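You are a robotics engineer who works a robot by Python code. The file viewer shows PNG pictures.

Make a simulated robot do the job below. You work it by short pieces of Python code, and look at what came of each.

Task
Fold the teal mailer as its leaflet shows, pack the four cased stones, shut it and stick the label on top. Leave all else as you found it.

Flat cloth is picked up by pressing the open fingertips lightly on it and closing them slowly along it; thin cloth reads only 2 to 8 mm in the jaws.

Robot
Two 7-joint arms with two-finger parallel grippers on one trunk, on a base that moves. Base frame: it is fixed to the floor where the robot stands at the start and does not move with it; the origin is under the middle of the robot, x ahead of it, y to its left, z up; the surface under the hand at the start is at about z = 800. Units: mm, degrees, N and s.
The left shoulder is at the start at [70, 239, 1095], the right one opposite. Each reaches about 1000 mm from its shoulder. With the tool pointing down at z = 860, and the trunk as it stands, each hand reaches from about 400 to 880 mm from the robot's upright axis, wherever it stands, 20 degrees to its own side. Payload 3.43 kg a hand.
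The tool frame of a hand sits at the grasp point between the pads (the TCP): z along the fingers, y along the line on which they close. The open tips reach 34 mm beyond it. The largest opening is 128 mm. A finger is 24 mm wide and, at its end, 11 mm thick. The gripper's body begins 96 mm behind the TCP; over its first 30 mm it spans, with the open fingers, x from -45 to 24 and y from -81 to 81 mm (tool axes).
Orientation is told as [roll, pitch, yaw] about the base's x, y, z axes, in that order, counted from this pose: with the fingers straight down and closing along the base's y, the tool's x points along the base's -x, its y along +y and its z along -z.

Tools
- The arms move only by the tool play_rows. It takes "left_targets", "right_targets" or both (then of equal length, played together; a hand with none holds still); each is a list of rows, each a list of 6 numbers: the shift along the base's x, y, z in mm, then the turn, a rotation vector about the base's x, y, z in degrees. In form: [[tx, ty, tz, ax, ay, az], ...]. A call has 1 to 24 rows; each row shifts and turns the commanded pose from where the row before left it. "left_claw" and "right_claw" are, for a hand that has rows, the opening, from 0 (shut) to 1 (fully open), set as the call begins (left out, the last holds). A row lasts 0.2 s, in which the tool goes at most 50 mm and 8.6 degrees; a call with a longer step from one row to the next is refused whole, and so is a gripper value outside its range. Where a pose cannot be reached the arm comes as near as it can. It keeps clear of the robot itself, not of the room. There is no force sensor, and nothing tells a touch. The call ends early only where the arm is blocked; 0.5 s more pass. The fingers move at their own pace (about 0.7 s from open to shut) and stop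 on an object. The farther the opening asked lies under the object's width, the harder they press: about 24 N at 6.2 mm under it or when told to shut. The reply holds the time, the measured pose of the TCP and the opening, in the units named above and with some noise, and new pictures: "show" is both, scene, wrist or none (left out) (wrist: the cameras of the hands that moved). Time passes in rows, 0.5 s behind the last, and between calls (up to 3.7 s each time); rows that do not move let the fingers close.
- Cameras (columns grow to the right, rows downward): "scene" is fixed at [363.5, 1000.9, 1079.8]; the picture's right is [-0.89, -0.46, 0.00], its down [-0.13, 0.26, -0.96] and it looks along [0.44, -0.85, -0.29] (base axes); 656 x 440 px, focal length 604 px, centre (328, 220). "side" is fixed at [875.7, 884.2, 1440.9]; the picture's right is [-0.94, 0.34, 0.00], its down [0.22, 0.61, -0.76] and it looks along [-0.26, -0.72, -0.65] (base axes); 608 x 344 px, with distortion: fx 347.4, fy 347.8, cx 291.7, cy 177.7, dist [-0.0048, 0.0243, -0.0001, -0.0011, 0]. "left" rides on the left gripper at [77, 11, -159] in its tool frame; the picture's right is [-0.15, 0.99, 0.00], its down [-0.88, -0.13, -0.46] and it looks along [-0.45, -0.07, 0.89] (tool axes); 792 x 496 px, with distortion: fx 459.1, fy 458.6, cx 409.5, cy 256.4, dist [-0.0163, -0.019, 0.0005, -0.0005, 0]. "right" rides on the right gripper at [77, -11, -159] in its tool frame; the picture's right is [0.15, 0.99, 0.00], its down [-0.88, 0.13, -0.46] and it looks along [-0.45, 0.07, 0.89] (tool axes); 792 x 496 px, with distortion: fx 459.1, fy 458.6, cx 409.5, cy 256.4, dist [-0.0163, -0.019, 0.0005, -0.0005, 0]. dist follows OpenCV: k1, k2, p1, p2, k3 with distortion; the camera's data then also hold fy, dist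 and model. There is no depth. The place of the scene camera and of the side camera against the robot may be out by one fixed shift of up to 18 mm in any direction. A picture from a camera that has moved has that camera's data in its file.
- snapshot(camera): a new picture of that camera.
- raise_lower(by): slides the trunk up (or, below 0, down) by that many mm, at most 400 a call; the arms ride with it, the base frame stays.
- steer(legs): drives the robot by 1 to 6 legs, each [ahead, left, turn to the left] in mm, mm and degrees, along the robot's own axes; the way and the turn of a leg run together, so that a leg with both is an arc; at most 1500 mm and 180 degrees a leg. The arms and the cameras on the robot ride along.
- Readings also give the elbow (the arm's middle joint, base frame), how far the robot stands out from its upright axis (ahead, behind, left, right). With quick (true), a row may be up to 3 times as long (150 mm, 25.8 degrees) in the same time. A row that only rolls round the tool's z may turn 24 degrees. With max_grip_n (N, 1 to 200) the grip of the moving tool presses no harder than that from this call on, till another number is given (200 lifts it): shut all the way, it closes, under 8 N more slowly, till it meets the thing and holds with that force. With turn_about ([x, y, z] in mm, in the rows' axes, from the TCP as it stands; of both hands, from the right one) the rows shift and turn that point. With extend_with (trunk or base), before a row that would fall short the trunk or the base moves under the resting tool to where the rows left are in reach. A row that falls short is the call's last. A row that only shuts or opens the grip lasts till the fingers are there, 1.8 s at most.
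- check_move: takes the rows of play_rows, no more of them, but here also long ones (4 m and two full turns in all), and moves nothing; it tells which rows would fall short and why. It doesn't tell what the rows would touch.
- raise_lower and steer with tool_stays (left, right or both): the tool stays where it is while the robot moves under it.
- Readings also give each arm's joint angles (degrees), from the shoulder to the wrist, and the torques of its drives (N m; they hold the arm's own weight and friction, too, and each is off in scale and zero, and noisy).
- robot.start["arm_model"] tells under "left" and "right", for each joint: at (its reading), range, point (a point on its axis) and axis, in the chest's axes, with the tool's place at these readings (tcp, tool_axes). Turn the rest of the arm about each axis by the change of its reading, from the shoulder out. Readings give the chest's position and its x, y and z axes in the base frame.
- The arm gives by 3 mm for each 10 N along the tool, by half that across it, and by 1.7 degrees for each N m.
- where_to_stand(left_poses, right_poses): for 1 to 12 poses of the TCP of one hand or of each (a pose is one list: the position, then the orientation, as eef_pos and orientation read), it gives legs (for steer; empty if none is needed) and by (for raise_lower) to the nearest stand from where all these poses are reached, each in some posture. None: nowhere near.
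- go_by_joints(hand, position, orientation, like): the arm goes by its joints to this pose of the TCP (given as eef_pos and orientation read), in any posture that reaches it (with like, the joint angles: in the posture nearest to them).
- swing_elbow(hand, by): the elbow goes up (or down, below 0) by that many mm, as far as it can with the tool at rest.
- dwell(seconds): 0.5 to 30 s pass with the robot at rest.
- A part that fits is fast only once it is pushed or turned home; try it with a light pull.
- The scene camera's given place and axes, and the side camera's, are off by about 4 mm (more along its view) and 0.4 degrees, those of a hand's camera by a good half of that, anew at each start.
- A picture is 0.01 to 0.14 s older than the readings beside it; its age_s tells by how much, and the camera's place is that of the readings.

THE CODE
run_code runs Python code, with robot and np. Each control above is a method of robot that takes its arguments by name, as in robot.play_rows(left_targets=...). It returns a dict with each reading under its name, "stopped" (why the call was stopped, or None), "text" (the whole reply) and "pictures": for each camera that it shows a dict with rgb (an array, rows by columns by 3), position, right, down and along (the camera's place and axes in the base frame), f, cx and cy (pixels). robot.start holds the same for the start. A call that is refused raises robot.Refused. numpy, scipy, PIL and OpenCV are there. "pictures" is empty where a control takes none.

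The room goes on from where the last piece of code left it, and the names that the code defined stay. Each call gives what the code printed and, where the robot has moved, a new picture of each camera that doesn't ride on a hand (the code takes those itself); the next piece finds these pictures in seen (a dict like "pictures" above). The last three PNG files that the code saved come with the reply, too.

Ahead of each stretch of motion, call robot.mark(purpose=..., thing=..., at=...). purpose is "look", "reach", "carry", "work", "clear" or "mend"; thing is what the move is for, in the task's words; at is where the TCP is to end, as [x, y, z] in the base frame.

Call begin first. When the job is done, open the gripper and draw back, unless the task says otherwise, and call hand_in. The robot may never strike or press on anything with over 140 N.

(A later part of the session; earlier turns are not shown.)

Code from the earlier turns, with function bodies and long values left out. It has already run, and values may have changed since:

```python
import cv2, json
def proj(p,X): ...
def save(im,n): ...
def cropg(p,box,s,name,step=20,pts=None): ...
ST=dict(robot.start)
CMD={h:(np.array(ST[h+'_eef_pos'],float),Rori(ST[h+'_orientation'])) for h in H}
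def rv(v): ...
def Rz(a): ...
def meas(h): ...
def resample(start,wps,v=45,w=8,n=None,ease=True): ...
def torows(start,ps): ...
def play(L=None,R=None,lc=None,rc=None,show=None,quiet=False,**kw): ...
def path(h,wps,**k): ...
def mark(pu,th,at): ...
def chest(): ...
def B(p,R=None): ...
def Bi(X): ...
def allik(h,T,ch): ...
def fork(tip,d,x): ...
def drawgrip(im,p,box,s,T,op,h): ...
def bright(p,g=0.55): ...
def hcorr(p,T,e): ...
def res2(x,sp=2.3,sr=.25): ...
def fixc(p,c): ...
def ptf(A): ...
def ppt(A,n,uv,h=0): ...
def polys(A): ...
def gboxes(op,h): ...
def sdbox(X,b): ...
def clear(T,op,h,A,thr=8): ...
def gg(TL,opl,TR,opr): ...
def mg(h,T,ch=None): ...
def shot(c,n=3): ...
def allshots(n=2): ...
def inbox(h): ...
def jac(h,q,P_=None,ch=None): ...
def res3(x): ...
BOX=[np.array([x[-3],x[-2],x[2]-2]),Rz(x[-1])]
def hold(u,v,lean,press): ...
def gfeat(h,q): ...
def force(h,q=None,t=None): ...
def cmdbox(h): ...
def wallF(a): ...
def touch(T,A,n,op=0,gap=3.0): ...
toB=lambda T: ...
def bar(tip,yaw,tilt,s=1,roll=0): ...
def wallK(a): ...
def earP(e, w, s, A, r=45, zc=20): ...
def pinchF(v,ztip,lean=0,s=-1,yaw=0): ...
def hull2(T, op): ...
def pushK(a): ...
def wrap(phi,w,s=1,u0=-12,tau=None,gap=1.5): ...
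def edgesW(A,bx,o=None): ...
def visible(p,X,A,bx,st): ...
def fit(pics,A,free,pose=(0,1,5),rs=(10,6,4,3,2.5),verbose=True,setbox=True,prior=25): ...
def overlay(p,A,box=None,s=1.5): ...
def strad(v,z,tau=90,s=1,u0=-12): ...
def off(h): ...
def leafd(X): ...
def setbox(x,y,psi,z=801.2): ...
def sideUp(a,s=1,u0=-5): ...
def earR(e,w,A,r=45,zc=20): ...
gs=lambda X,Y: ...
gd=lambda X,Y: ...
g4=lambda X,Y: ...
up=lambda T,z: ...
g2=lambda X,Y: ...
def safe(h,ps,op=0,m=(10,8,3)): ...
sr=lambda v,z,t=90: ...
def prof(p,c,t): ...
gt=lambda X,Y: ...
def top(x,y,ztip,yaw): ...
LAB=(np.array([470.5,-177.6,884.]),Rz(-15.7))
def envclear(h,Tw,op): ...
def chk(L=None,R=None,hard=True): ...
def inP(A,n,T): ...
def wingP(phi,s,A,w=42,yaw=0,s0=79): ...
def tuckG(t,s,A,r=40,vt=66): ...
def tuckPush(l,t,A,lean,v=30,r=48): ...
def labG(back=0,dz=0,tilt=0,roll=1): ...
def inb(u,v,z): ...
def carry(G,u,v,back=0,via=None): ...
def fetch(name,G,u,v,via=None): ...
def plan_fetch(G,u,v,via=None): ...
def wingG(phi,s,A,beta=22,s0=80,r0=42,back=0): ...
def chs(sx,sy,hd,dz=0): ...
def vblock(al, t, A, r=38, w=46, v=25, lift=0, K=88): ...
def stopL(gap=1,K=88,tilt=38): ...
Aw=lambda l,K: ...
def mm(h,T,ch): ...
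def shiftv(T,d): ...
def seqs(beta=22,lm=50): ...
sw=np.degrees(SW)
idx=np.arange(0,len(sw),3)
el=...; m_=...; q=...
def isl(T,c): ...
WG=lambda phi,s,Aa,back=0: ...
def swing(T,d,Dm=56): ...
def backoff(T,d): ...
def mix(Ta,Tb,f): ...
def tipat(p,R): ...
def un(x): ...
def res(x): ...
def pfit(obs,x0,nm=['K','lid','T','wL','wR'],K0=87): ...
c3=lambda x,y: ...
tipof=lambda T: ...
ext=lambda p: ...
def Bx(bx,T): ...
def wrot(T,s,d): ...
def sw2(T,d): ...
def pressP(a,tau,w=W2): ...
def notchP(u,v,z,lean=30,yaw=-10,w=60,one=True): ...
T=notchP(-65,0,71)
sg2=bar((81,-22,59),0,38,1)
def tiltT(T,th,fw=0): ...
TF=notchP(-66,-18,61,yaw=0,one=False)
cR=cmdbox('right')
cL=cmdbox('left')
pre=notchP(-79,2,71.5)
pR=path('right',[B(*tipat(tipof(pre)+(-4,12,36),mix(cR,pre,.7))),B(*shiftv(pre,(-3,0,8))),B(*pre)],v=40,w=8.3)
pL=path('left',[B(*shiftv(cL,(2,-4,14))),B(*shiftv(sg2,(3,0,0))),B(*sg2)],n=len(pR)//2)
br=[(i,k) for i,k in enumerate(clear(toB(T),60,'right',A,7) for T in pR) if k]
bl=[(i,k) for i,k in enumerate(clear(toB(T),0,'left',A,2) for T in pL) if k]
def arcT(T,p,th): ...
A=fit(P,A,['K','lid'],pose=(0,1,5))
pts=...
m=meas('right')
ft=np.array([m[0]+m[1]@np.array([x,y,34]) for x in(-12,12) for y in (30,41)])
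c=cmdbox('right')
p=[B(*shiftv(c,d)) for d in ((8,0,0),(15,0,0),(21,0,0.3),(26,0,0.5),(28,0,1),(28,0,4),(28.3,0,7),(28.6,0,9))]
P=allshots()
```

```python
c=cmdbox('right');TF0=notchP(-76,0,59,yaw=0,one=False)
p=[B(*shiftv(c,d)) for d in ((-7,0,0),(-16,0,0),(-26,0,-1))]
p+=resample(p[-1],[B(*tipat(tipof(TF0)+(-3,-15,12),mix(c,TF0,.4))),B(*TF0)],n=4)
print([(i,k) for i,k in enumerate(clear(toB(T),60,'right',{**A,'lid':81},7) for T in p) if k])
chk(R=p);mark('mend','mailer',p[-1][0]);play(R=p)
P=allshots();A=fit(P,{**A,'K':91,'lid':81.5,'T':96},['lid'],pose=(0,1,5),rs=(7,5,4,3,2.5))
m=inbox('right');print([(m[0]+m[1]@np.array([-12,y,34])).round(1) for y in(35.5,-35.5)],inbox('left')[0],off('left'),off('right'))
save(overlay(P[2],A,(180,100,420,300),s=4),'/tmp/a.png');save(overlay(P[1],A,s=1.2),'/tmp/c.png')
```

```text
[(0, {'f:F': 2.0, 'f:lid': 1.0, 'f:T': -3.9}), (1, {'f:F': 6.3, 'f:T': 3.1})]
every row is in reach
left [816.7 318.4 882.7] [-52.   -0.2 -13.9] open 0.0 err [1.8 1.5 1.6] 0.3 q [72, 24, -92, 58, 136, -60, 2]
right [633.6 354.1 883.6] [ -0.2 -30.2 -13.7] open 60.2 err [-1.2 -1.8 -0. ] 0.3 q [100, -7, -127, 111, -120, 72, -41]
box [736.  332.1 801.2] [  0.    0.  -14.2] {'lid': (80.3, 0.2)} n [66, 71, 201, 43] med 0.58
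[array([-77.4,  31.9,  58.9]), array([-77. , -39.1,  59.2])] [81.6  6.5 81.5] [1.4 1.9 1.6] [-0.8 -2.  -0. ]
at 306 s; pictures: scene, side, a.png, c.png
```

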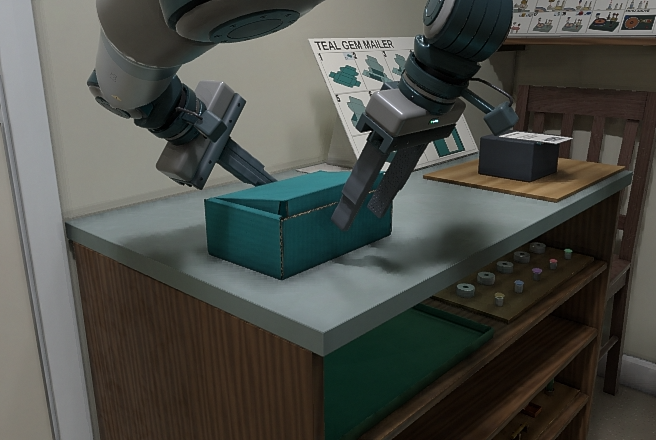

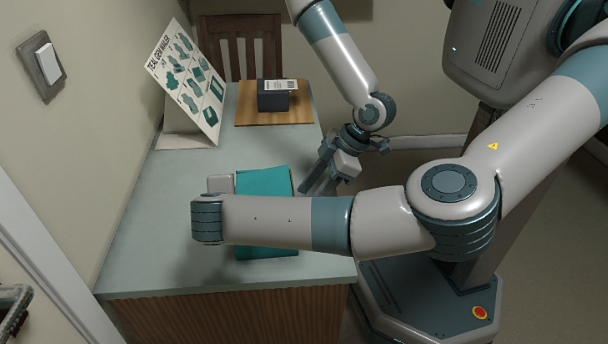

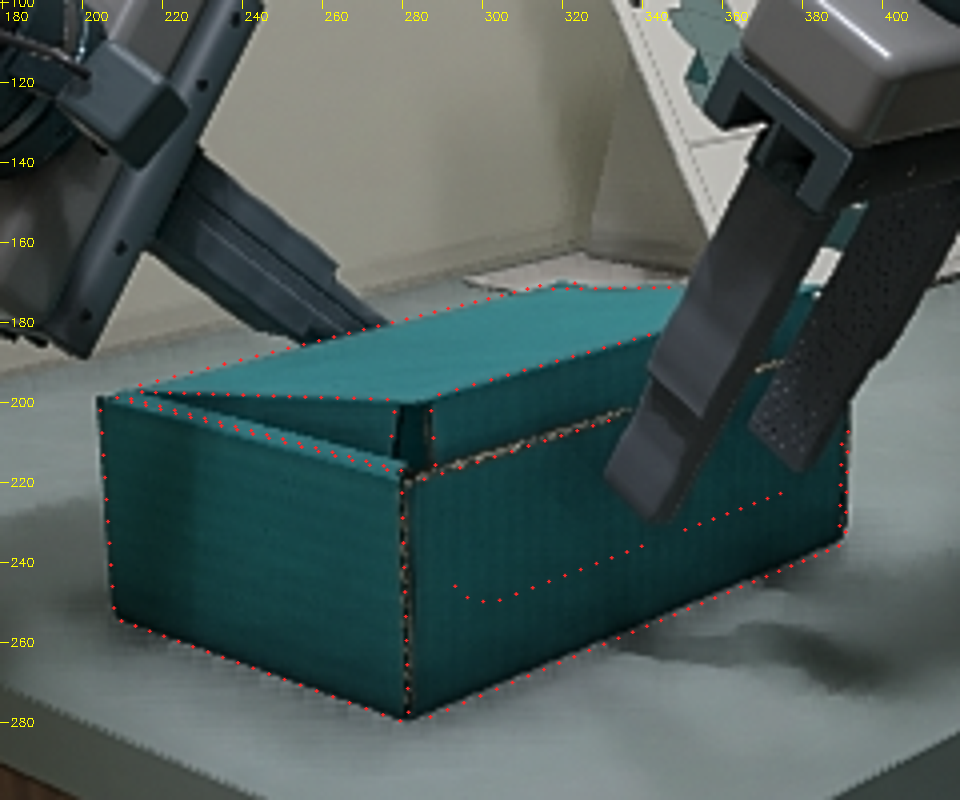

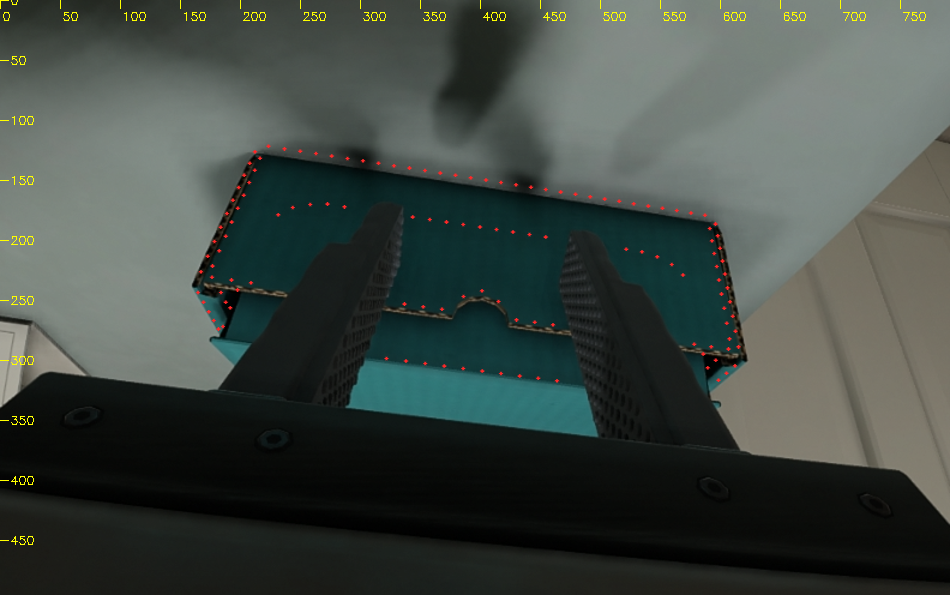

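```python
cR=shiftv(cmdbox('right'),(21,0,1));cL=cmdbox('left')
o=np.array([73.,0,-1]);pRc=np.array([-59.5,0,61.]);pLc=np.array([70.,0,76.])
def arc(T,p,th): Q=rv(np.array([0,th,0.]));return (T[0]+(o+Q@(p-o))-p,T[1])
ths=[3,9,16,23,30,36,39,40,40]
upL=[arc(cL,pLc,t) for t in ths];upR=[arc(cR,pRc,t) for t in ths]
def inTilt(T,th): Q=rv(np.array([0,th,0.]));return (Q.T@(T[0]-o)+o-[4,0,0],Q.T@T[1])
for t,l,r in list(zip(ths,upL,upR))[2::2]: print(t,{k:v for k,v in clear(inTilt(l,t),0,'left',A,8).items() if 'table' not in k},{k:v for k,v in clear(inTilt(r,t),60,'right',A,8).items() if 'table' not in k},gg(B(*l),0,B(*r),60),envclear('left',B(*l),0))
push=[shiftv(cR,(-d,0,0)) for d in (12,5,0)]
chk(L=[B(*T) for T in [cL]*3+upL],R=[B(*T) for T in push+upR])
```

```text
16 {'f:K': -1.3, 'f:lid': -1.3, 'B:oL': 14.9, 'B:sL': 14.9} {'f:F': -3.5, 'f:T': -1.9} 103 (298, 482, 49)
30 {'f:K': -1.1, 'f:lid': -1.1, 'B:oL': 11.9, 'B:sL': 11.9} {'f:F': -4.3, 'f:T': -2.2} 89 (295, 485, 43)
39 {'f:K': -1.0, 'f:lid': -1.0, 'B:lid': 13.0, 'B:wL': 13.7, 'B:oL': 9.5, 'B:sL': 9.5, 'B:iL': 14.3} {'f:F': -4.4, 'f:T': -2.4} 84 (294, 488, 36)
40 {'f:K': -1.0, 'f:lid': -1.0, 'B:lid': 12.6, 'B:eKL': 14.8, 'B:wL': 13.2, 'B:oL': 9.2, 'B:sL': 9.2, 'B:iL': 14.0} {'f:F': -4.4, 'f:T': -2.4} 83 (294, 488, 35)
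every row is in reach
at 306 s; pictures: scene, side
```

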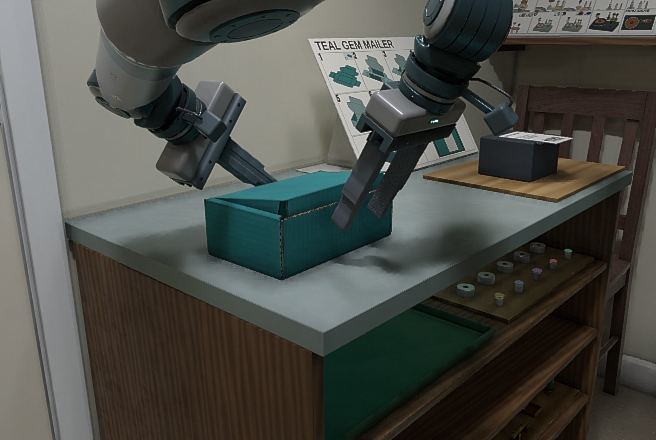

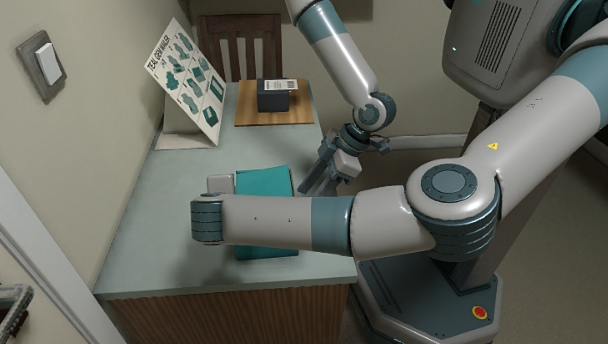

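```python
FW=25
upL=[shiftv(arc(cL,pLc,t),(-FW*t/40,0,0)) for t in ths];upR=[shiftv(arc(cR,pRc,t),(-FW*t/40,0,0)) for t in ths]
chk(L=[B(*T) for T in [cL]*3+upL],R=[B(*T) for T in push+upR])
mark('mend','mailer',B(*upR[-1])[0]);play(R=[B(*T) for T in push],quiet=True)
fr,fl_=force('right')[0],force('left')[0];print(off('left'),fl_,off('right'),fr)
assert 3.5<off('left')[0]-off('right')[0]<14
play(L=[B(*T) for T in upL],R=[B(*T) for T in upR])
print(off('left'),force('left')[0],off('right'),force('right')[0])
P=allshots();save(cropg(P[2],(140,40,440,300),3,None),'/tmp/a.png');save(P[1]['rgb'],'/tmp/c.png')
```

```text
every row is in reach
[ 4.4 -0.5  2.7] [-8.4 -0.7 -2.1] [-6.  -2.5  0.1] [11.2  0.6 -0.6]
left [843.2 309.8 866.9] [-51.9  -0.4 -13.6] open 0.0 err [ 3.8 -0.9  1.9] 0.4 q [71, 18, -90, 44, 136, -66, -3]
right [694.9 337.2 956. ] [  0.  -30.1 -13.5] open 60.2 err [-4.8 -2.3  0.7] 0.2 q [107, -1, -123, 107, -112, 68, -54]
[4.  0.  1.9] [-7.8 -1.6 -3.4] [-4.1 -3.4  0.7] [ 7.8  0.5 -4.5]
at 309 s; pictures: scene, side, a.png, c.png
```

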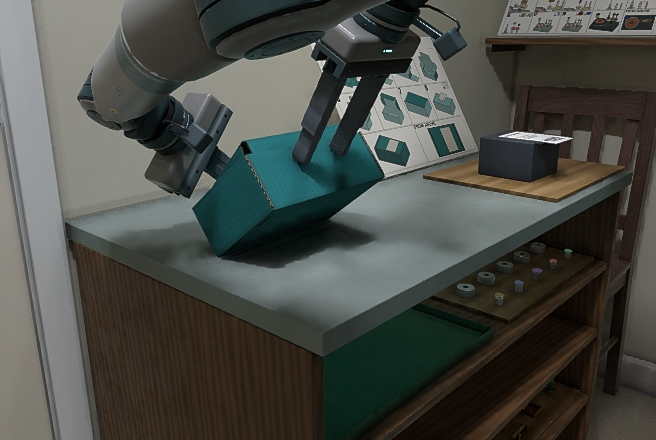

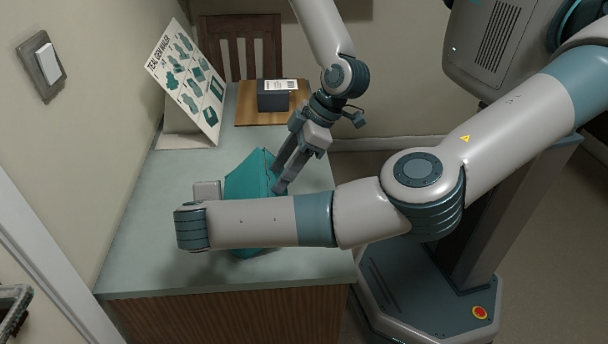

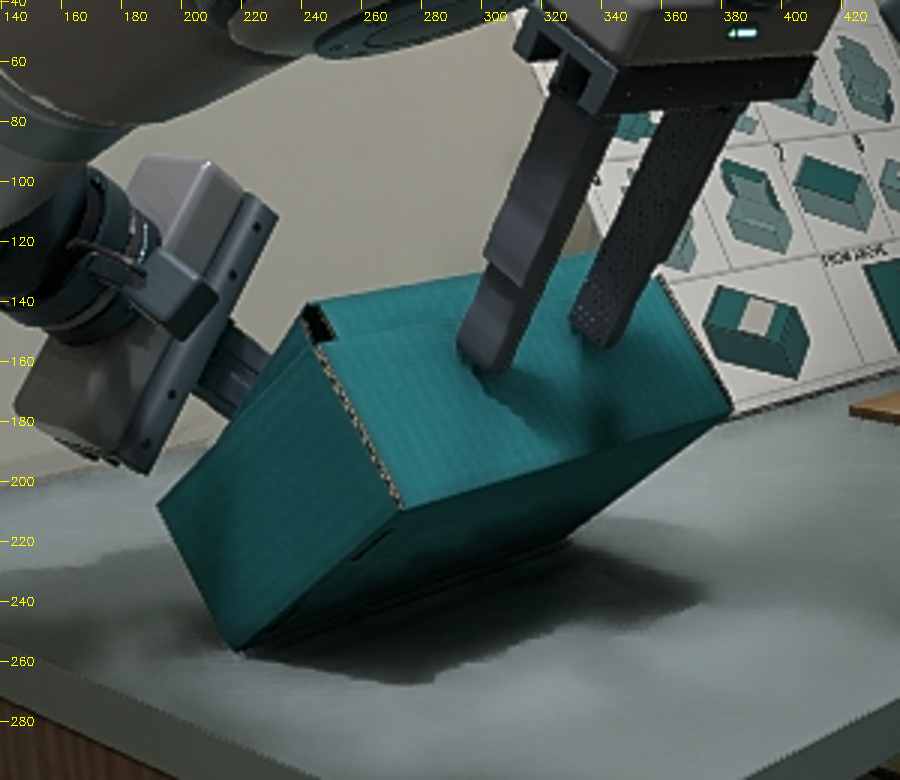

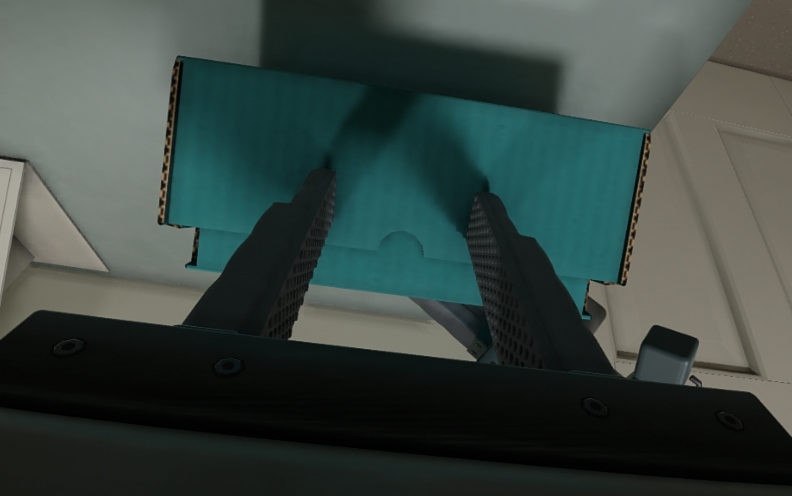

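```python
td=[38,33,26,19,12,6,2.5,0.5,-0.5]
dL=[shiftv(arc(cL,pLc,t),(-FW,0,0)) for t in td];dR=[shiftv(arc(cR,pRc,t),(-FW,0,0)) for t in td]
e=dR[-1];rel=[shiftv(e,(-6,0,0)),shiftv(e,(-17,0,1))]
topP=notchP(-34-FW,0,112,lean=20,yaw=0,one=False)
pR=[B(*T) for T in dR+rel];pR+=resample(pR[-1],[B(*shiftv(e,(-20,0,45))),B(*topP)],v=35)
print([(i,k) for i,k in enumerate(clear(shiftv(toB(T),(FW,0,0)),60,'right',A,7) for T in pR) if k][-3:],len(pR))
chk(L=[B(*T) for T in dL],R=pR);mark('mend','mailer',pR[-1][0]);play(L=[B(*T) for T in dL],R=pR)
BOX[0]=BOX[0]-BOX[1][:,0]*(FW-2)
P=allshots();A=fit(P,A,['lid'],pose=(0,1,5),rs=(7,5,4,3,2.5))
save(overlay(P[2],A,(180,100,440,310),s=4),'/tmp/a.png');save(overlay(P[1],A,s=1.2),'/tmp/c.png')
```

```text
[(8, {'f:F': -4.4, 'f:T': -4.4}), (9, {'f:F': -2.4, 'f:T': -1.1}), (10, {'f:F': 6.0})] 15
every row is in reach
left [791.  324.  882.1] [-52.1  -0.2 -13.8] open 0.0 err [1.  0.8 1. ] 0.3 q [73, 28, -93, 66, 134, -56, 5]
right [654.9 350.8 940.9] [ -0.3 -20.1 -14.2] open 60.2 err [-1.7 -1.4 -0.1] 0.3 q [105, 0, -120, 107, -103, 66, -58]
box [712.3 338.  801.2] [  0.    0.  -14.4] {'lid': (80.8, 0.2)} n [38, 169, 239, 24] med 0.38
at 313 s; pictures: scene, side, a.png, c.png
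```

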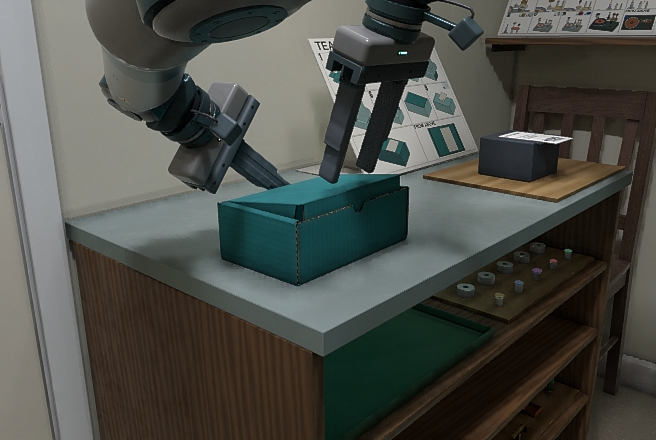

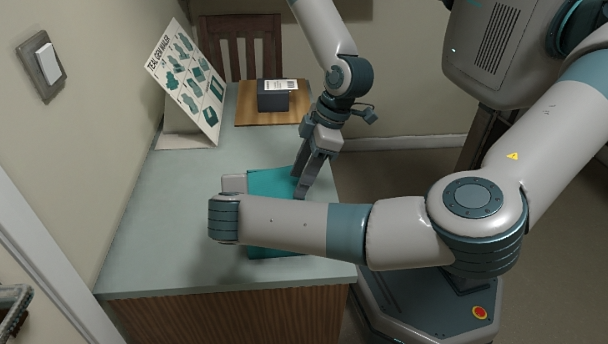

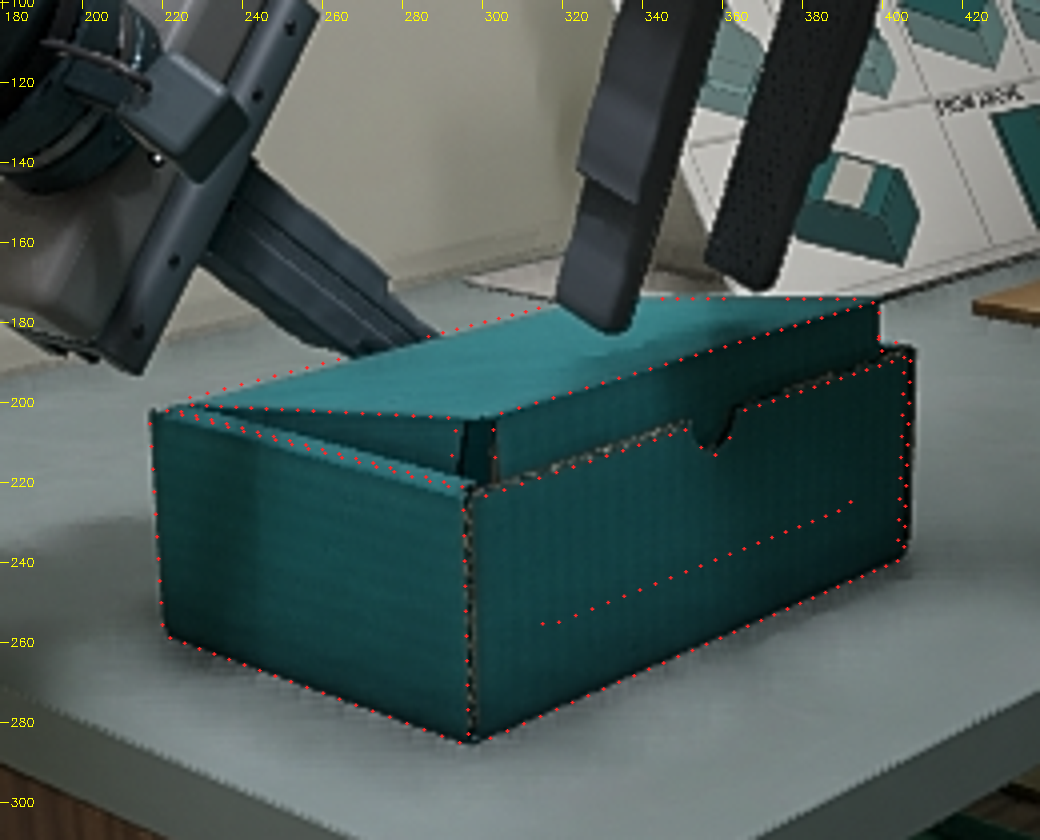

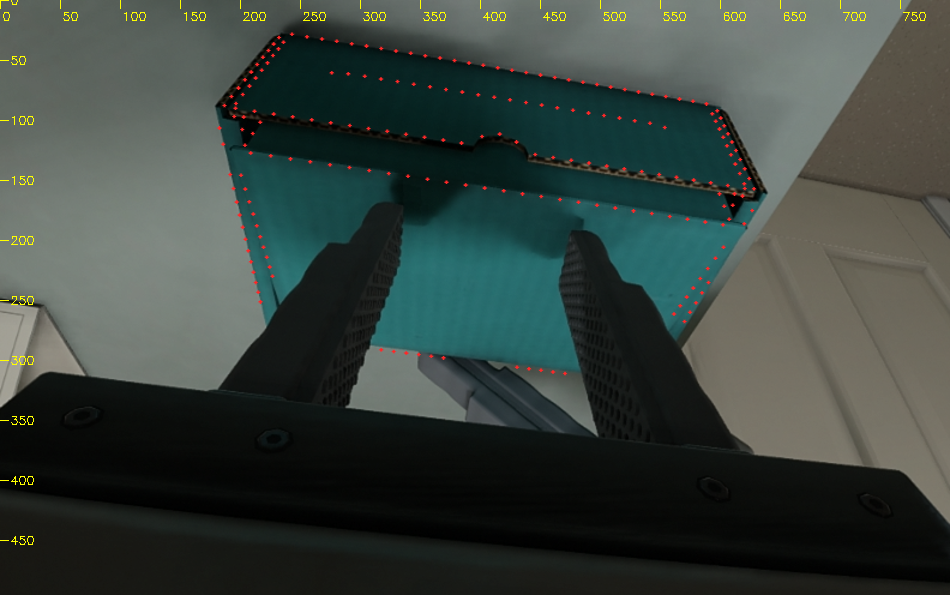

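```python
c=cmdbox('right');low=c[0]+c[1]@np.array([12,0,34.]);print(low)
tg=[(-51,94),(-50,87),(-50.3,81),(-50.5,76),(-50.6,72),(-50.6,69)]
p=[B(*shiftv(c,(u-low[0],0,z-low[2]))) for u,z in tg];chk(R=p);print(min(gg(meas('left'),0,T,60) for T in p))
mark('work',"mailer's lid",p[-1][0]);play(R=p)
print(off('right'),force('right')[0])
P=allshots();A=fit(P,{**A,'lid':90,'T':89},['lid'],pose=(0,1,5),rs=(7,5,4,3,2.5))
save(overlay(P[2],A,(180,100,440,310),s=4),'/tmp/a.png');save(P[1]['rgb'],'/tmp/c.png');save(P[0]['rgb'],'/tmp/b.png')
```

```text
[-57.1  -0.1 103.8]
every row is in reach
64
left [791.1 323.7 882. ] [-52.1  -0.1 -13.8] open 0.0 err [1.1 0.5 0.9] 0.2 q [73, 28, -93, 66, 134, -56, 5]
right [662.3 348.8 907.5] [  0.  -20.  -14.3] open 60.2 err [-0.6 -1.8  1.2] 0.1 q [102, -1, -122, 105, -107, 65, -58]
[-0.1 -1.8  1.2] [ 2.9  1.4 -7. ]
box [710.4 339.4 801.2] [  0.    0.  -14.9] {'lid': (88.8, 0.2)} n [76, 139, 244, 38] med 0.54
at 314 s; pictures: scene, side, a.png, c.png, b.png
```

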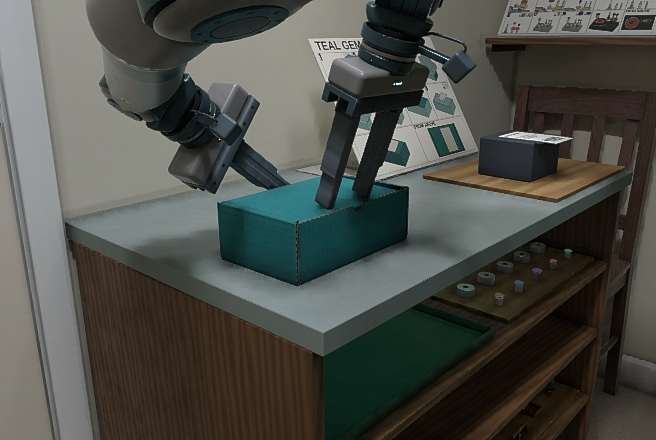

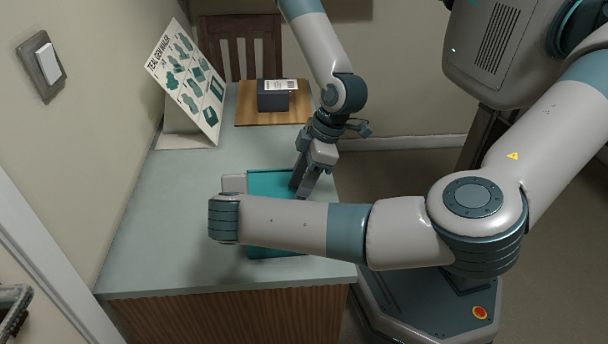

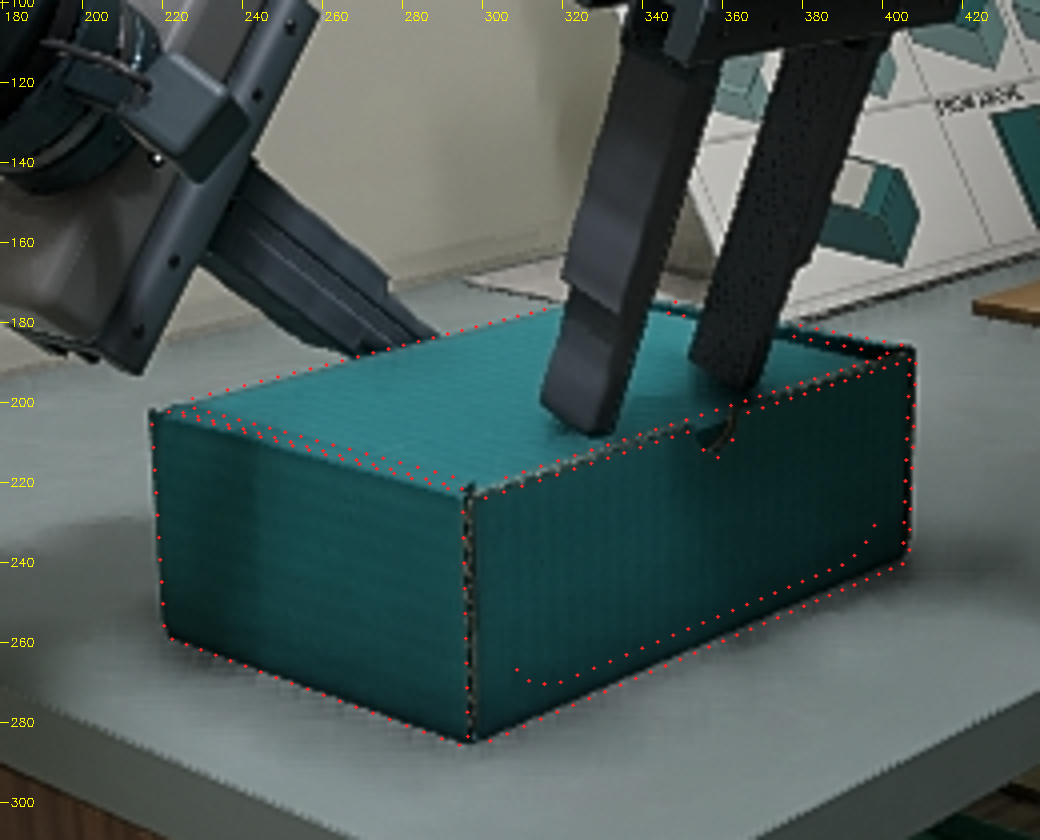

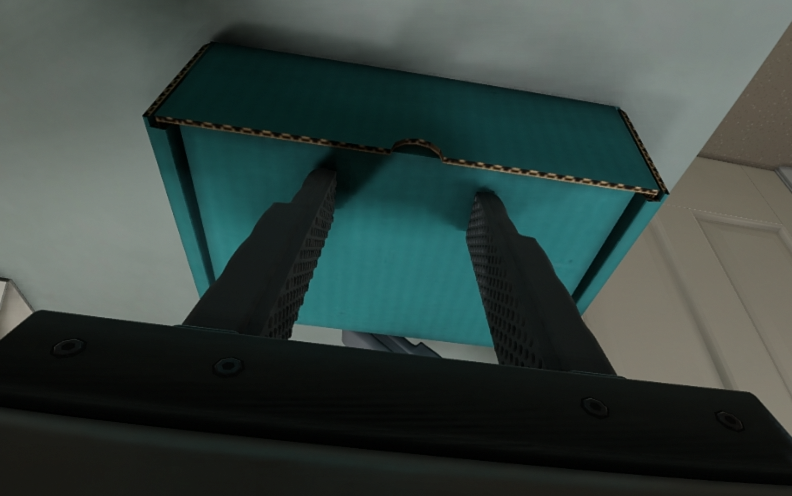

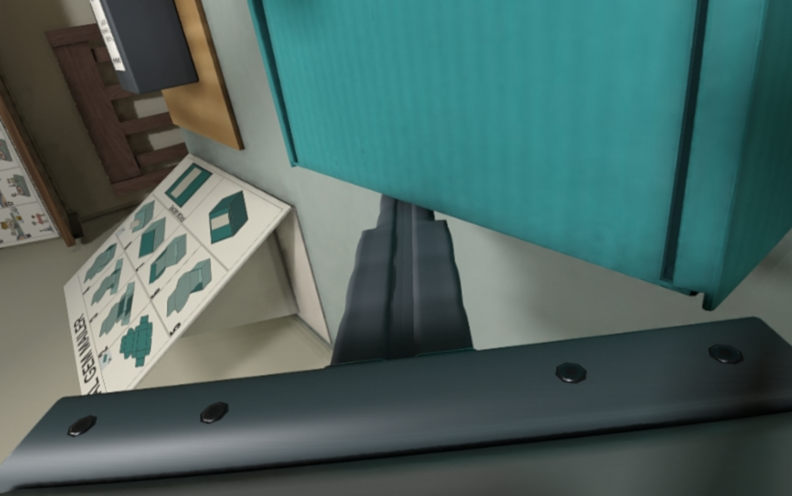

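```python
BOX[0]=np.array([712.0,338.2,801.2]);BOX[1]=Rz(-14.4);A['K']=91;A['lid']=91;A['T']=88
lc_=np.array([[0,38,0],[0,-38,0],[114.5,-38,0],[114.5,38,0]])@LAB[1].T+LAB[0]
save(cropg(P[2],(470,115,590,190),8,None,pts=lc_),'/tmp/a.png');save(cropg(P[3],(245,65,325,125),10,None,pts=lc_),'/tmp/b.png')
BLw,TLw_,BRw=np.array([793,-14,806.]),np.array([937,-53,1066.]),np.array([681,-424,802.])
def leaf(p,s=2.2):
    ex=BRw-BLw;ey=TLw_-BLw;Wd,Hd=int(np.linalg.norm(ex)*s),int(np.linalg.norm(ey)*s)
    a,b=np.meshgrid(np.linspace(-.02,1.02,Wd),np.linspace(1.02,-.02,Hd));X=BLw+a[...,None]*ex+b[...,None]*ey
    q=proj(p,X.reshape(-1,3)).reshape(Hd,Wd,2).astype('f4');return cv2.remap(p['rgb'],q[...,0],q[...,1],cv2.INTER_CUBIC)
save(leaf(P[2]),'/tmp/c.png')
import glob,os;print(sorted(glob.glob('/tmp/*.png'),key=os.path.getmtime)[:60])
```

```text
['/tmp/l.png', '/tmp/sc.png', '/tmp/sd.png', '/tmp/sd2.png', '/tmp/sc2.png', '/tmp/r2.png', '/tmp/o.png', '/tmp/r.png', '/tmp/a.png', '/tmp/b.png', '/tmp/c.png']
at 314 s; pictures: a.png, b.png, c.png
```

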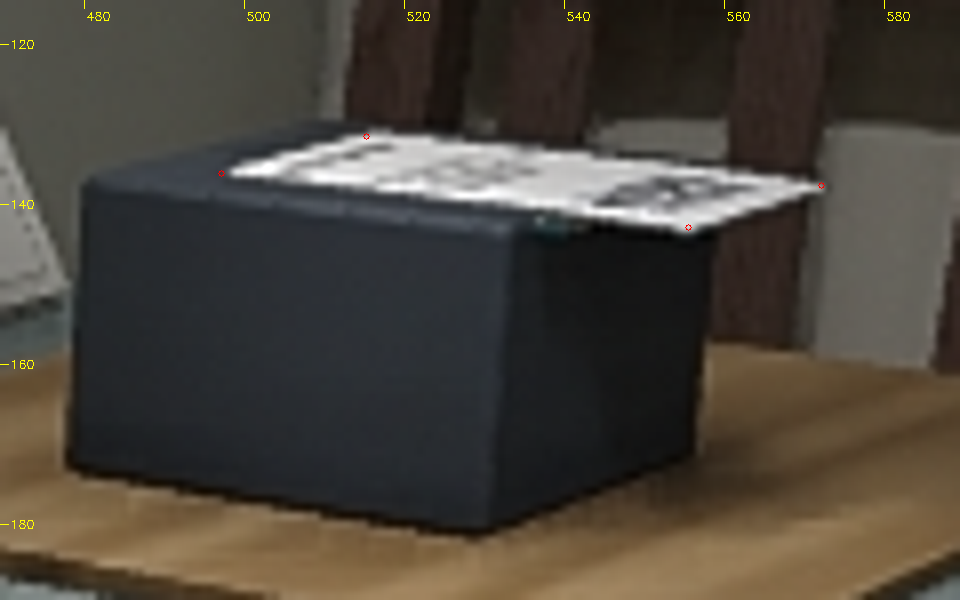

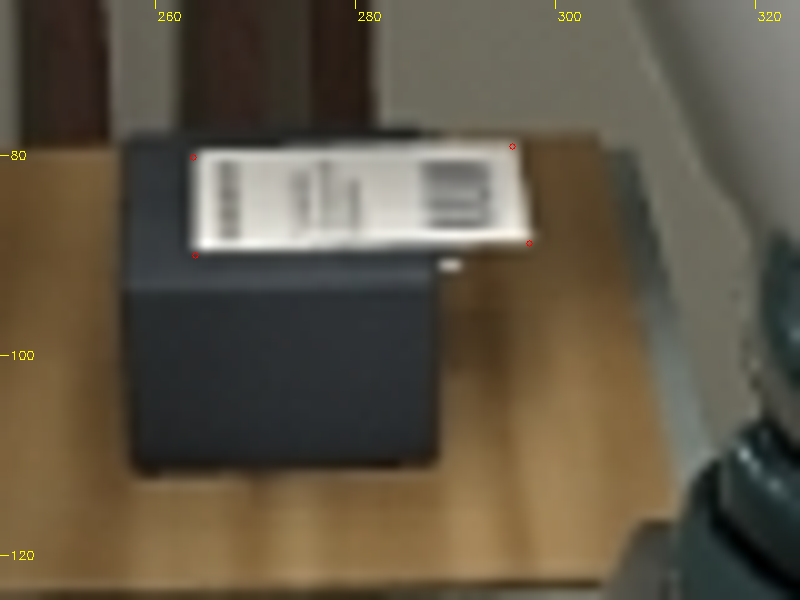

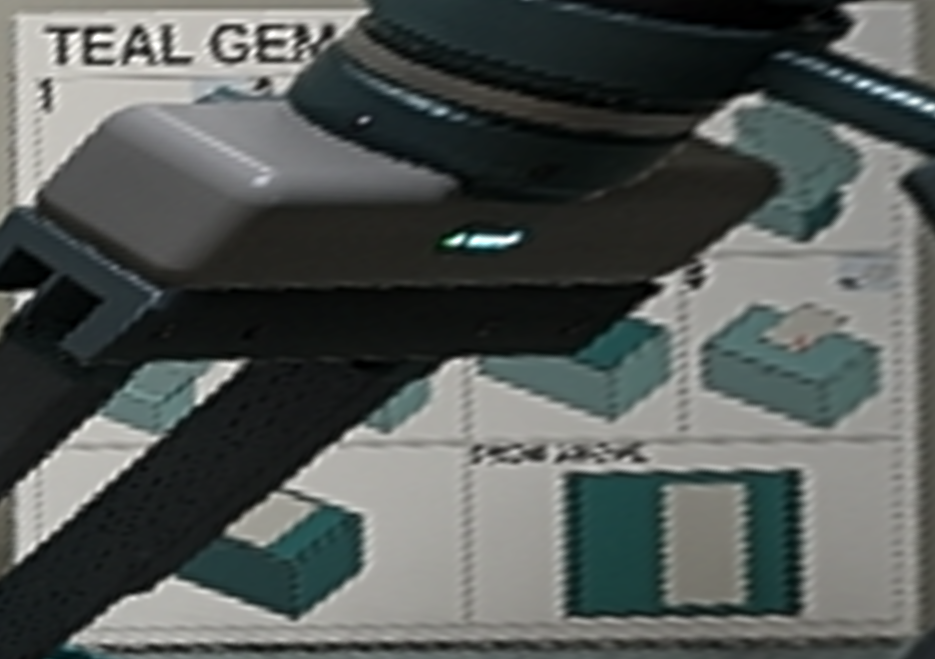

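```python
def labP(roll,tilt=10,u=-41,z=92,v=-20):
    t=np.radians(tilt);return fork((u,v,z),(np.cos(t),0,-np.sin(t)),(0,roll,0))
cw=CMD['right']
for roll in (1,-1):
    G=labG(0,0,4,roll);pre=labG(34,0,4,roll)
    mid=tipat((520,60,975),mix(cw,pre,.55))
    wp=[(cw[0]+[0,0,30],cw[1]),mid,(pre[0]+[-4,25,35],mix(cw,pre,.97)),pre]
    pR=path('right',wp,v=45,w=8.3)
    car=[G,(G[0]+[0,0,45],G[1]),B(*shiftv(labP(roll),(-25,-140,55))),B(*shiftv(labP(roll),(0,0,30))),B(*labP(roll)),B(*shiftv(labP(roll),(-45,0,8)))]
    print(roll,len(pR),np.array([envclear('right',T,30) for T in pR]).min(0),[(i,k) for i,k in enumerate(clear(toB(T),30,'right',A,10) for T in pR) if k])
    print(robot.check_move(right_targets=torows(cw,pR[::-1][::2][::-1]+car))['text'][:300])
    c=chest();print([int(allik('right',T,c)[1][2].max()) for T in pR+car])
q,m_,el=allik('right',pre,chest());print([(int(sw[i]),int(m_[2][i]),el[i].round().astype(int).tolist(),q[2][i].round().astype(int).tolist()) for i in range(0,len(sw),4) if m_[2][i]>0])
```

```text
1 16 [293  21  12] []
right hand would fall short: row 3, 4, 5, 6, 7, 8, 9, 10, 11, 12, 13, 14 (row 3: joint 4 at its end (1 is at the shoulder); short by 43.0 mm and 7.0 degrees; another posture of the arm reaches the last pose; with extend_with the robot looks for a place from which the rows are in reach)
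Traceback (most recent call last):
  File "code153", line 12, in <module>
    c=chest();print([int(allik('right',T,c)[1][2].max()) for T in pR+car])
                         ~~~~~~~~~~~~~~~~~~^^^
TypeError: 'NoneType' object is not subscriptable
at 314 s; pictures: scene, side
```

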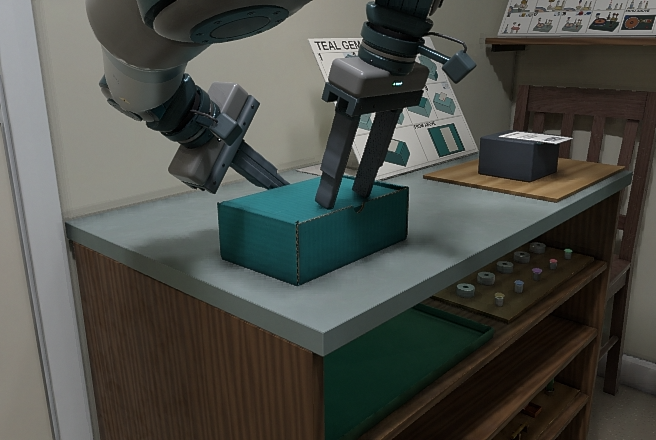

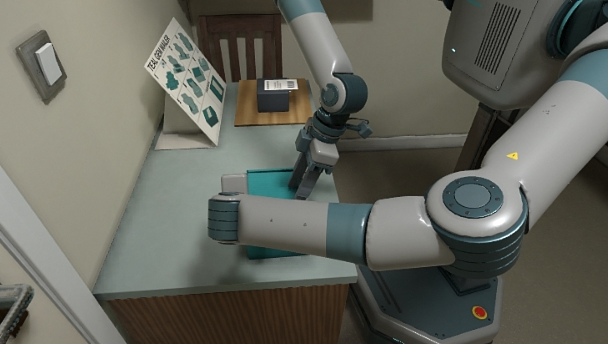

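```python
c=chest()
def row(T,b,c=c):
    a=allik('right',T,c)
    return 'out' if a is None else ' '.join(f'{a[1][b][i]:4.0f}' if a[1][b][i]>0 else '   .' for i in idx)
for roll in (1,-1):
  G=labG(0,0,4,roll);pre=labG(34,0,4,roll)
  car=resample((G[0]+[0,0,40],G[1]),[B(*shiftv(labP(roll),(-10,-150,40))),B(*shiftv(labP(roll),(0,0,30)))],n=6,ease=False)
  for b in (2,3):
    print('roll',roll,'b',b,' '.join(f'{sw[i]:4.0f}' for i in idx))
    for T in [CMD['right'],pre,G]+car+[B(*labP(roll)),B(*shiftv(labP(roll),(-45,0,8)))]: print(f'{int(T[0][1]):6}     ',row(T,b))
```

```text
roll 1 b 2 -180 -165 -150 -135 -120 -105  -90  -75  -60  -45  -30  -15    0   15   30   45   60   75   90  105  120  135  150  165
   350         .    .    6   16   22   27   25   14    5    .    .    .    .    .    .    .    .    .    .    .    .    .    .    .
  -163         0   14   14   14   10   11   13   14   14   14   10    3    .    .    .    .    .    .    .    .    .    .    .    .
  -172         .   11   15   15   15   15   15   15    .   15   15    8    2    .    .    .    .    .    .    .    .    .    .    .
   -87         .    .    3    3    3    3    3    3    3    3    .    3    3    .    .    .    .    .    .    .    .    .    .    .
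    -3         .    .    .    .    .    1    1    1    1    1    1    1    .    .    .    .    .    .    .    .    .    .    .    .
    81         .    .    .    .    .    .    .    3    3    3    3    3    3    3    3    .    .    .    .    .    .    .    .    .
   166         .    .    .    .    .    .    .    .    0    9    9    9    9    9    9    .    .    .    .    .    .    .    .    .
   251         .    .    .    .    .    .    .    .    .    6   18   19   19   16    7    .    .    .    .    .    .    .    .    .
   337         .    .    .    .    .    .    .    .    .    5   16   21   16    9    1    .    .    .    .    .    .    .    .    .
   337         .    .    .    .    .    .    .    .    .    7   18   22   17   10    2    .    .    .    .    .    .    .    .    .
   348         .    .    .    .    .    .    .    .    .    .   11   23   18   12    5    .    .    .    .    .    .    .    .    .
roll 1 b 3 -180 -165 -150 -135 -120 -105  -90  -75  -60  -45  -30  -15    0   15   30   45   60   75   90  105  120  135  150  165
   350         .    .    6   16   22   27   25   14    5    .    .    .    .    .    .    .    .    .    .    .    .    .    .    .
  -163         0   14   14   14   10   11   12    .   14   14   10    3    .    .    .    2    .    .    .    .    .    .    .    .
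  -172         .   11   15   15   15   15    9    .   15   15   15    8    2    .    .    .    3    .    .    .    .    .    .    .
   -87         .    .    3    3    3    1    .    1    3    3    3    3    3    .    .    .    .    .    .    .    .    .    .    .
    -3         .    .    .    .    .    1    .    .    1    1    1    1    1    1    .    .    .    .    .    .    .    .    .    .
    81         .    .    .    .    .    .    .    .    2    3    3    3    3    3    3    .    .    .    .    .    .    .    .    .
   166         .    .    .    .    .    .    .    .    0    9    9    9    9    9    9    .    .    .    .    .    .    .    .    .
   251         .    .    .    .    .    .    .    .    .    6   18   19   19   16    7    .    .    .    .    .    .    .    .    .
   337         .    .    .    .    .    .    .    .    .    5   15   21   16    9    1    .    .    .    .    .    .    .    .    .
   337         .    .    .    .    .    .    .    .    .    2   10   17   17   10    2    .    .    .    .    .    .    .    .    .
   348         .    .    .    .    .    .    .    .    .    .   11   17   18   12    5    .    .    .    .    .    .    .    .    .
roll -1 b 2 -180 -165 -150 -135 -120 -105  -90  -75  -60  -45  -30  -15    0   15   30   45   60   75   90  105  120  135  150  165
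   350         .    .    6   16   22   27   25   14    5    .    .    .    .    .    .    .    .    .    .    .    .    .    .    .
  -163         .   14   14   14   10   11   12    .   14   14   10    3    .    .    .    2    .    .    .    .    .    .    .    .
  -172         .   11   15   15   15   15    9    .    .   15   15    8    2    .    .    .    3    .    .    .    .    .    .    .
   -87         .    .    3    3    3    1    .    1    3    3    .    3    3    .    .    .    .    .    .    .    .    .    .    .
    -3         .    .    .    .    .    1    .    .    1    1    1    1    .    .    .    .    .    .    .    .    .    .    .    .
    81         .    .    .    .    .    .    .    .    2    3    3    3    3    3    3    .    .    .    .    .    .    .    .    .
   166         .    .    .    .    .    .    .    .    0    9    9    9    9    9    9    .    .    .    .    .    .    .    .    .
   251         .    .    .    .    .    .    .    .    .    6   18   19   19   16    7    .    .    .    .    .    .    .    .    .
   337         .    .    .    .    .    .    .    .    .    5   15   21   16    9    1    .    .    .    .    .    .    .    .    .
   337         .    .    .    .    .    .    .    .    .    2   10   17   17   10    2    .    .    .    .    .    .    .    .    .
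   348         .    .    .    .    .    .    .    .    .    .   11   17   18   12    5    .    .    .    .    .    .    .    .    .
roll -1 b 3 -180 -165 -150 -135 -120 -105  -90  -75  -60  -45  -30  -15    0   15   30   45   60   75   90  105  120  135  150  165
   350         .    .    6   16   22   27   25   14    5    .    .    .    .    .    .    .    .    .    .    .    .    .    .    .
  -163         .   14   14   14   10   11   13   14   14   14   10    3    .    .    .    .    .    .    .    .    .    .    .    .
  -172         .   11   15   15   15   15   15   15   15   15   15    8    2    .    .    .    .    .    .    .    .    .    .    .
   -87         .    .    3    3    3    3    3    3    3    3    3    3    3    .    .    .    .    .    .    .    .    .    .    .
    -3         .    .    .    .    .    1    1    1    1    1    1    1    1    1    .    .    .    .    .    .    .    .    .    .
    81         .    .    .    .    .    .    .    3    3    3    3    3    3    3    3    .    .    .    .    .    .    .    .    .
   166         .    .    .    .    .    .    .    .    0    9    9    9    9    9    9    .    .    .    .    .    .    .    .    .
   251         .    .    .    .    .    .    .    .    .    6   18   19   19   16    7    .    .    .    .    .    .    .    .    .
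   337         .    .    .    .    .    .    .    .    .    5   16   21   16    9    1    .    .    .    .    .    .    .    .    .
   337         .    .    .    .    .    .    .    .    .    7   18   22   17   10    2    .    .    .    .    .    .    .    .    .
   348         .    .    .    .    .    .    .    .    .    .   11   23   18   12    5    .    .    .    .    .    .    .    .    .
at 314 s; pictures: none, as the robot has not moved
```

```python
cur=ST['robot x, y, heading'];print(ST['trunk travel left (down, up)'])
for dz in (120,180):
  c=chs(*cur,dz)
  for roll in (1,):
    G=labG(0,0,4,roll);pre=labG(34,0,4,roll)
    car=resample((G[0]+[0,0,40],G[1]),[B(*shiftv(labP(roll),(-10,-150,40))),B(*shiftv(labP(roll),(0,0,30)))],n=6,ease=False)
    cw=(CMD['right'][0]+[0,0,dz],CMD['right'][1])
    go=resample(cw,[tipat((520,60,945),mix(cw,pre,.55)),pre],n=6,ease=False)
    for b in (2,):
      print('dz',dz,'b',b,' '.join(f'{sw[i]:4.0f}' for i in idx))
      for T in [cw]+go+[G]+car+[B(*labP(roll)),B(*shiftv(labP(roll),(-45,0,8)))]: print(f'{int(T[0][1]):6}    ',row(T,b,c))
```

```text
[-731.0, 209.0]
dz 120 b 2 -180 -165 -150 -135 -120 -105  -90  -75  -60  -45  -30  -15    0   15   30   45   60   75   90  105  120  135  150  165
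   350        .    .    6   16   22   27   25   14    5    .    .    .    .    .    .    .    .    .    .    .    .    .    .    .
   263        .    .    0    9   18   18   18   14    7    1    .    .    .    4    .    .    .    .    .    .    .    .    .    .
   176        .    .    .    .    .    .    .    .    .    .    .    .    .    .    .    .    .    .    .    .    .    .    .    .
    89        .    .    .    .    .    .    .    .    .    .    .    .    .    .    .    .    .    .    .    .    .    .    .    .
     4        .    .    1    6    6    6    6    6    6    .    .    6    6    .    .    .    .    .    .    .    .    .    .    .
   -79        .   19   19   19   19   19   19   19    0   16    3    .    .    .    .    .    .    .    .    .    .    .    .    .
  -163       10   23   34   32   24   21   21   23   27   10    0    .    .    .    .    3    1    .    .    .    .    .    .    .
  -172        6   18   31   35   33   27   25   26   29   16    .    .    .    .    .    1    6    .    .    .    .    .    .    .
   -87        .    .    8   21   23   23   23   23   23   23   23    7    0    .    .    .    .    .    .    .    .    .    .    .
    -3        .    .    .    .    1   13   21   21   21   21   21   21   21    9    .    .    .    .    .    .    .    .    .    .
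    81        .    .    .    .    .    .    .   11   22   22   22   22   22   22   12    1    .    .    .    .    .    .    .    .
   166        .    .    .    .    .    .    .    .   10   21   27   27   27   25   15    4    .    .    .    .    .    .    .    .
   251        .    .    .    .    .    .    .    .    5   15   26   34   28   20   11    2    .    .    .    .    .    .    .    .
   337        .    .    .    .    .    .    .    .    5   14   24   24   19   13    5    .    .    .    .    .    .    .    .    .
   337        .    .    .    .    .    .    .    1    8   16   25   24   19   13    6    .    .    .    .    .    .    .    .    .
   348        .    .    .    .    .    .    .    .    0    8   18   25   21   15    9    1    .    .    .    .    .    .    .    .
dz 180 b 2 -180 -165 -150 -135 -120 -105  -90  -75  -60  -45  -30  -15    0   15   30   45   60   75   90  105  120  135  150  165
   350        .    .    6   16   22   27   25   14    5    .    .    .    .    .    .    .    .    .    .    .    .    .    .    .
   265        .    .    .    8   18   19   19   15    9    .    .    .    .    5    .    .    .    .    .    .    .    .    .    .
   179        .    .    .    .    .    .    .    .    .    .    .    .    .    .    .    .    .    .    .    .    .    .    .    .
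    94        .    .    .    .    6    7    7    7    7    4    .    .    .    .    .    .    .    .    .    .    .    .    .    .
     8        .    .    3   16   16   16   16   16   16    .    .   16    7    .    .    .    .    .    .    .    .    .    .    .
   -77        4   22   30   30   30   29   26   24   26    .    .    1    .    .    .    .    .    .    .    .    .    .    .    .
  -163       12   24   36   39   31   27   26   27   27   19   11    5    1    .    1    4    4    .    .    .    .    .    .    1
  -172        9   20   31   44   39   33   30   30   32   25   16    9    4    1    1    3    7    3    .    .    .    .    .    .
   -87        .    .   11   23   34   34   34   33   31   31   23   10    2    .    .    .    .    .    .    .    .    .    .    .
    -3        .    .    .    .    4   15   28   32   32   32   32   32   21   10    .    .    .    .    .    .    .    .    .    .
    81        .    .    .    .    .    .    4   15   26   33   33   33   33   24   13    2    .    .    .    .    .    .    .    .
   166        .    .    .    .    .    .    .    4   14   25   37   37   34   25   16    5    .    .    .    .    .    .    .    .
   251        .    .    .    .    .    .    .    2   10   19   30   34   28   21   12    3    .    .    .    .    .    .    .    .
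   337        .    .    .    .    .    .    .    4   10   18   26   23   19   13    6    .    .    .    .    .    .    .    .    .
   337        .    .    .    .    .    .    .    7   13   20   25   23   19   13    6    .    .    .    .    .    .    .    .    .
   348        .    .    .    .    .    .    .    .    5   13   22   24   20   15    9    2    .    .    .    .    .    .    .    .
at 314 s; pictures: none, as the robot has not moved
```

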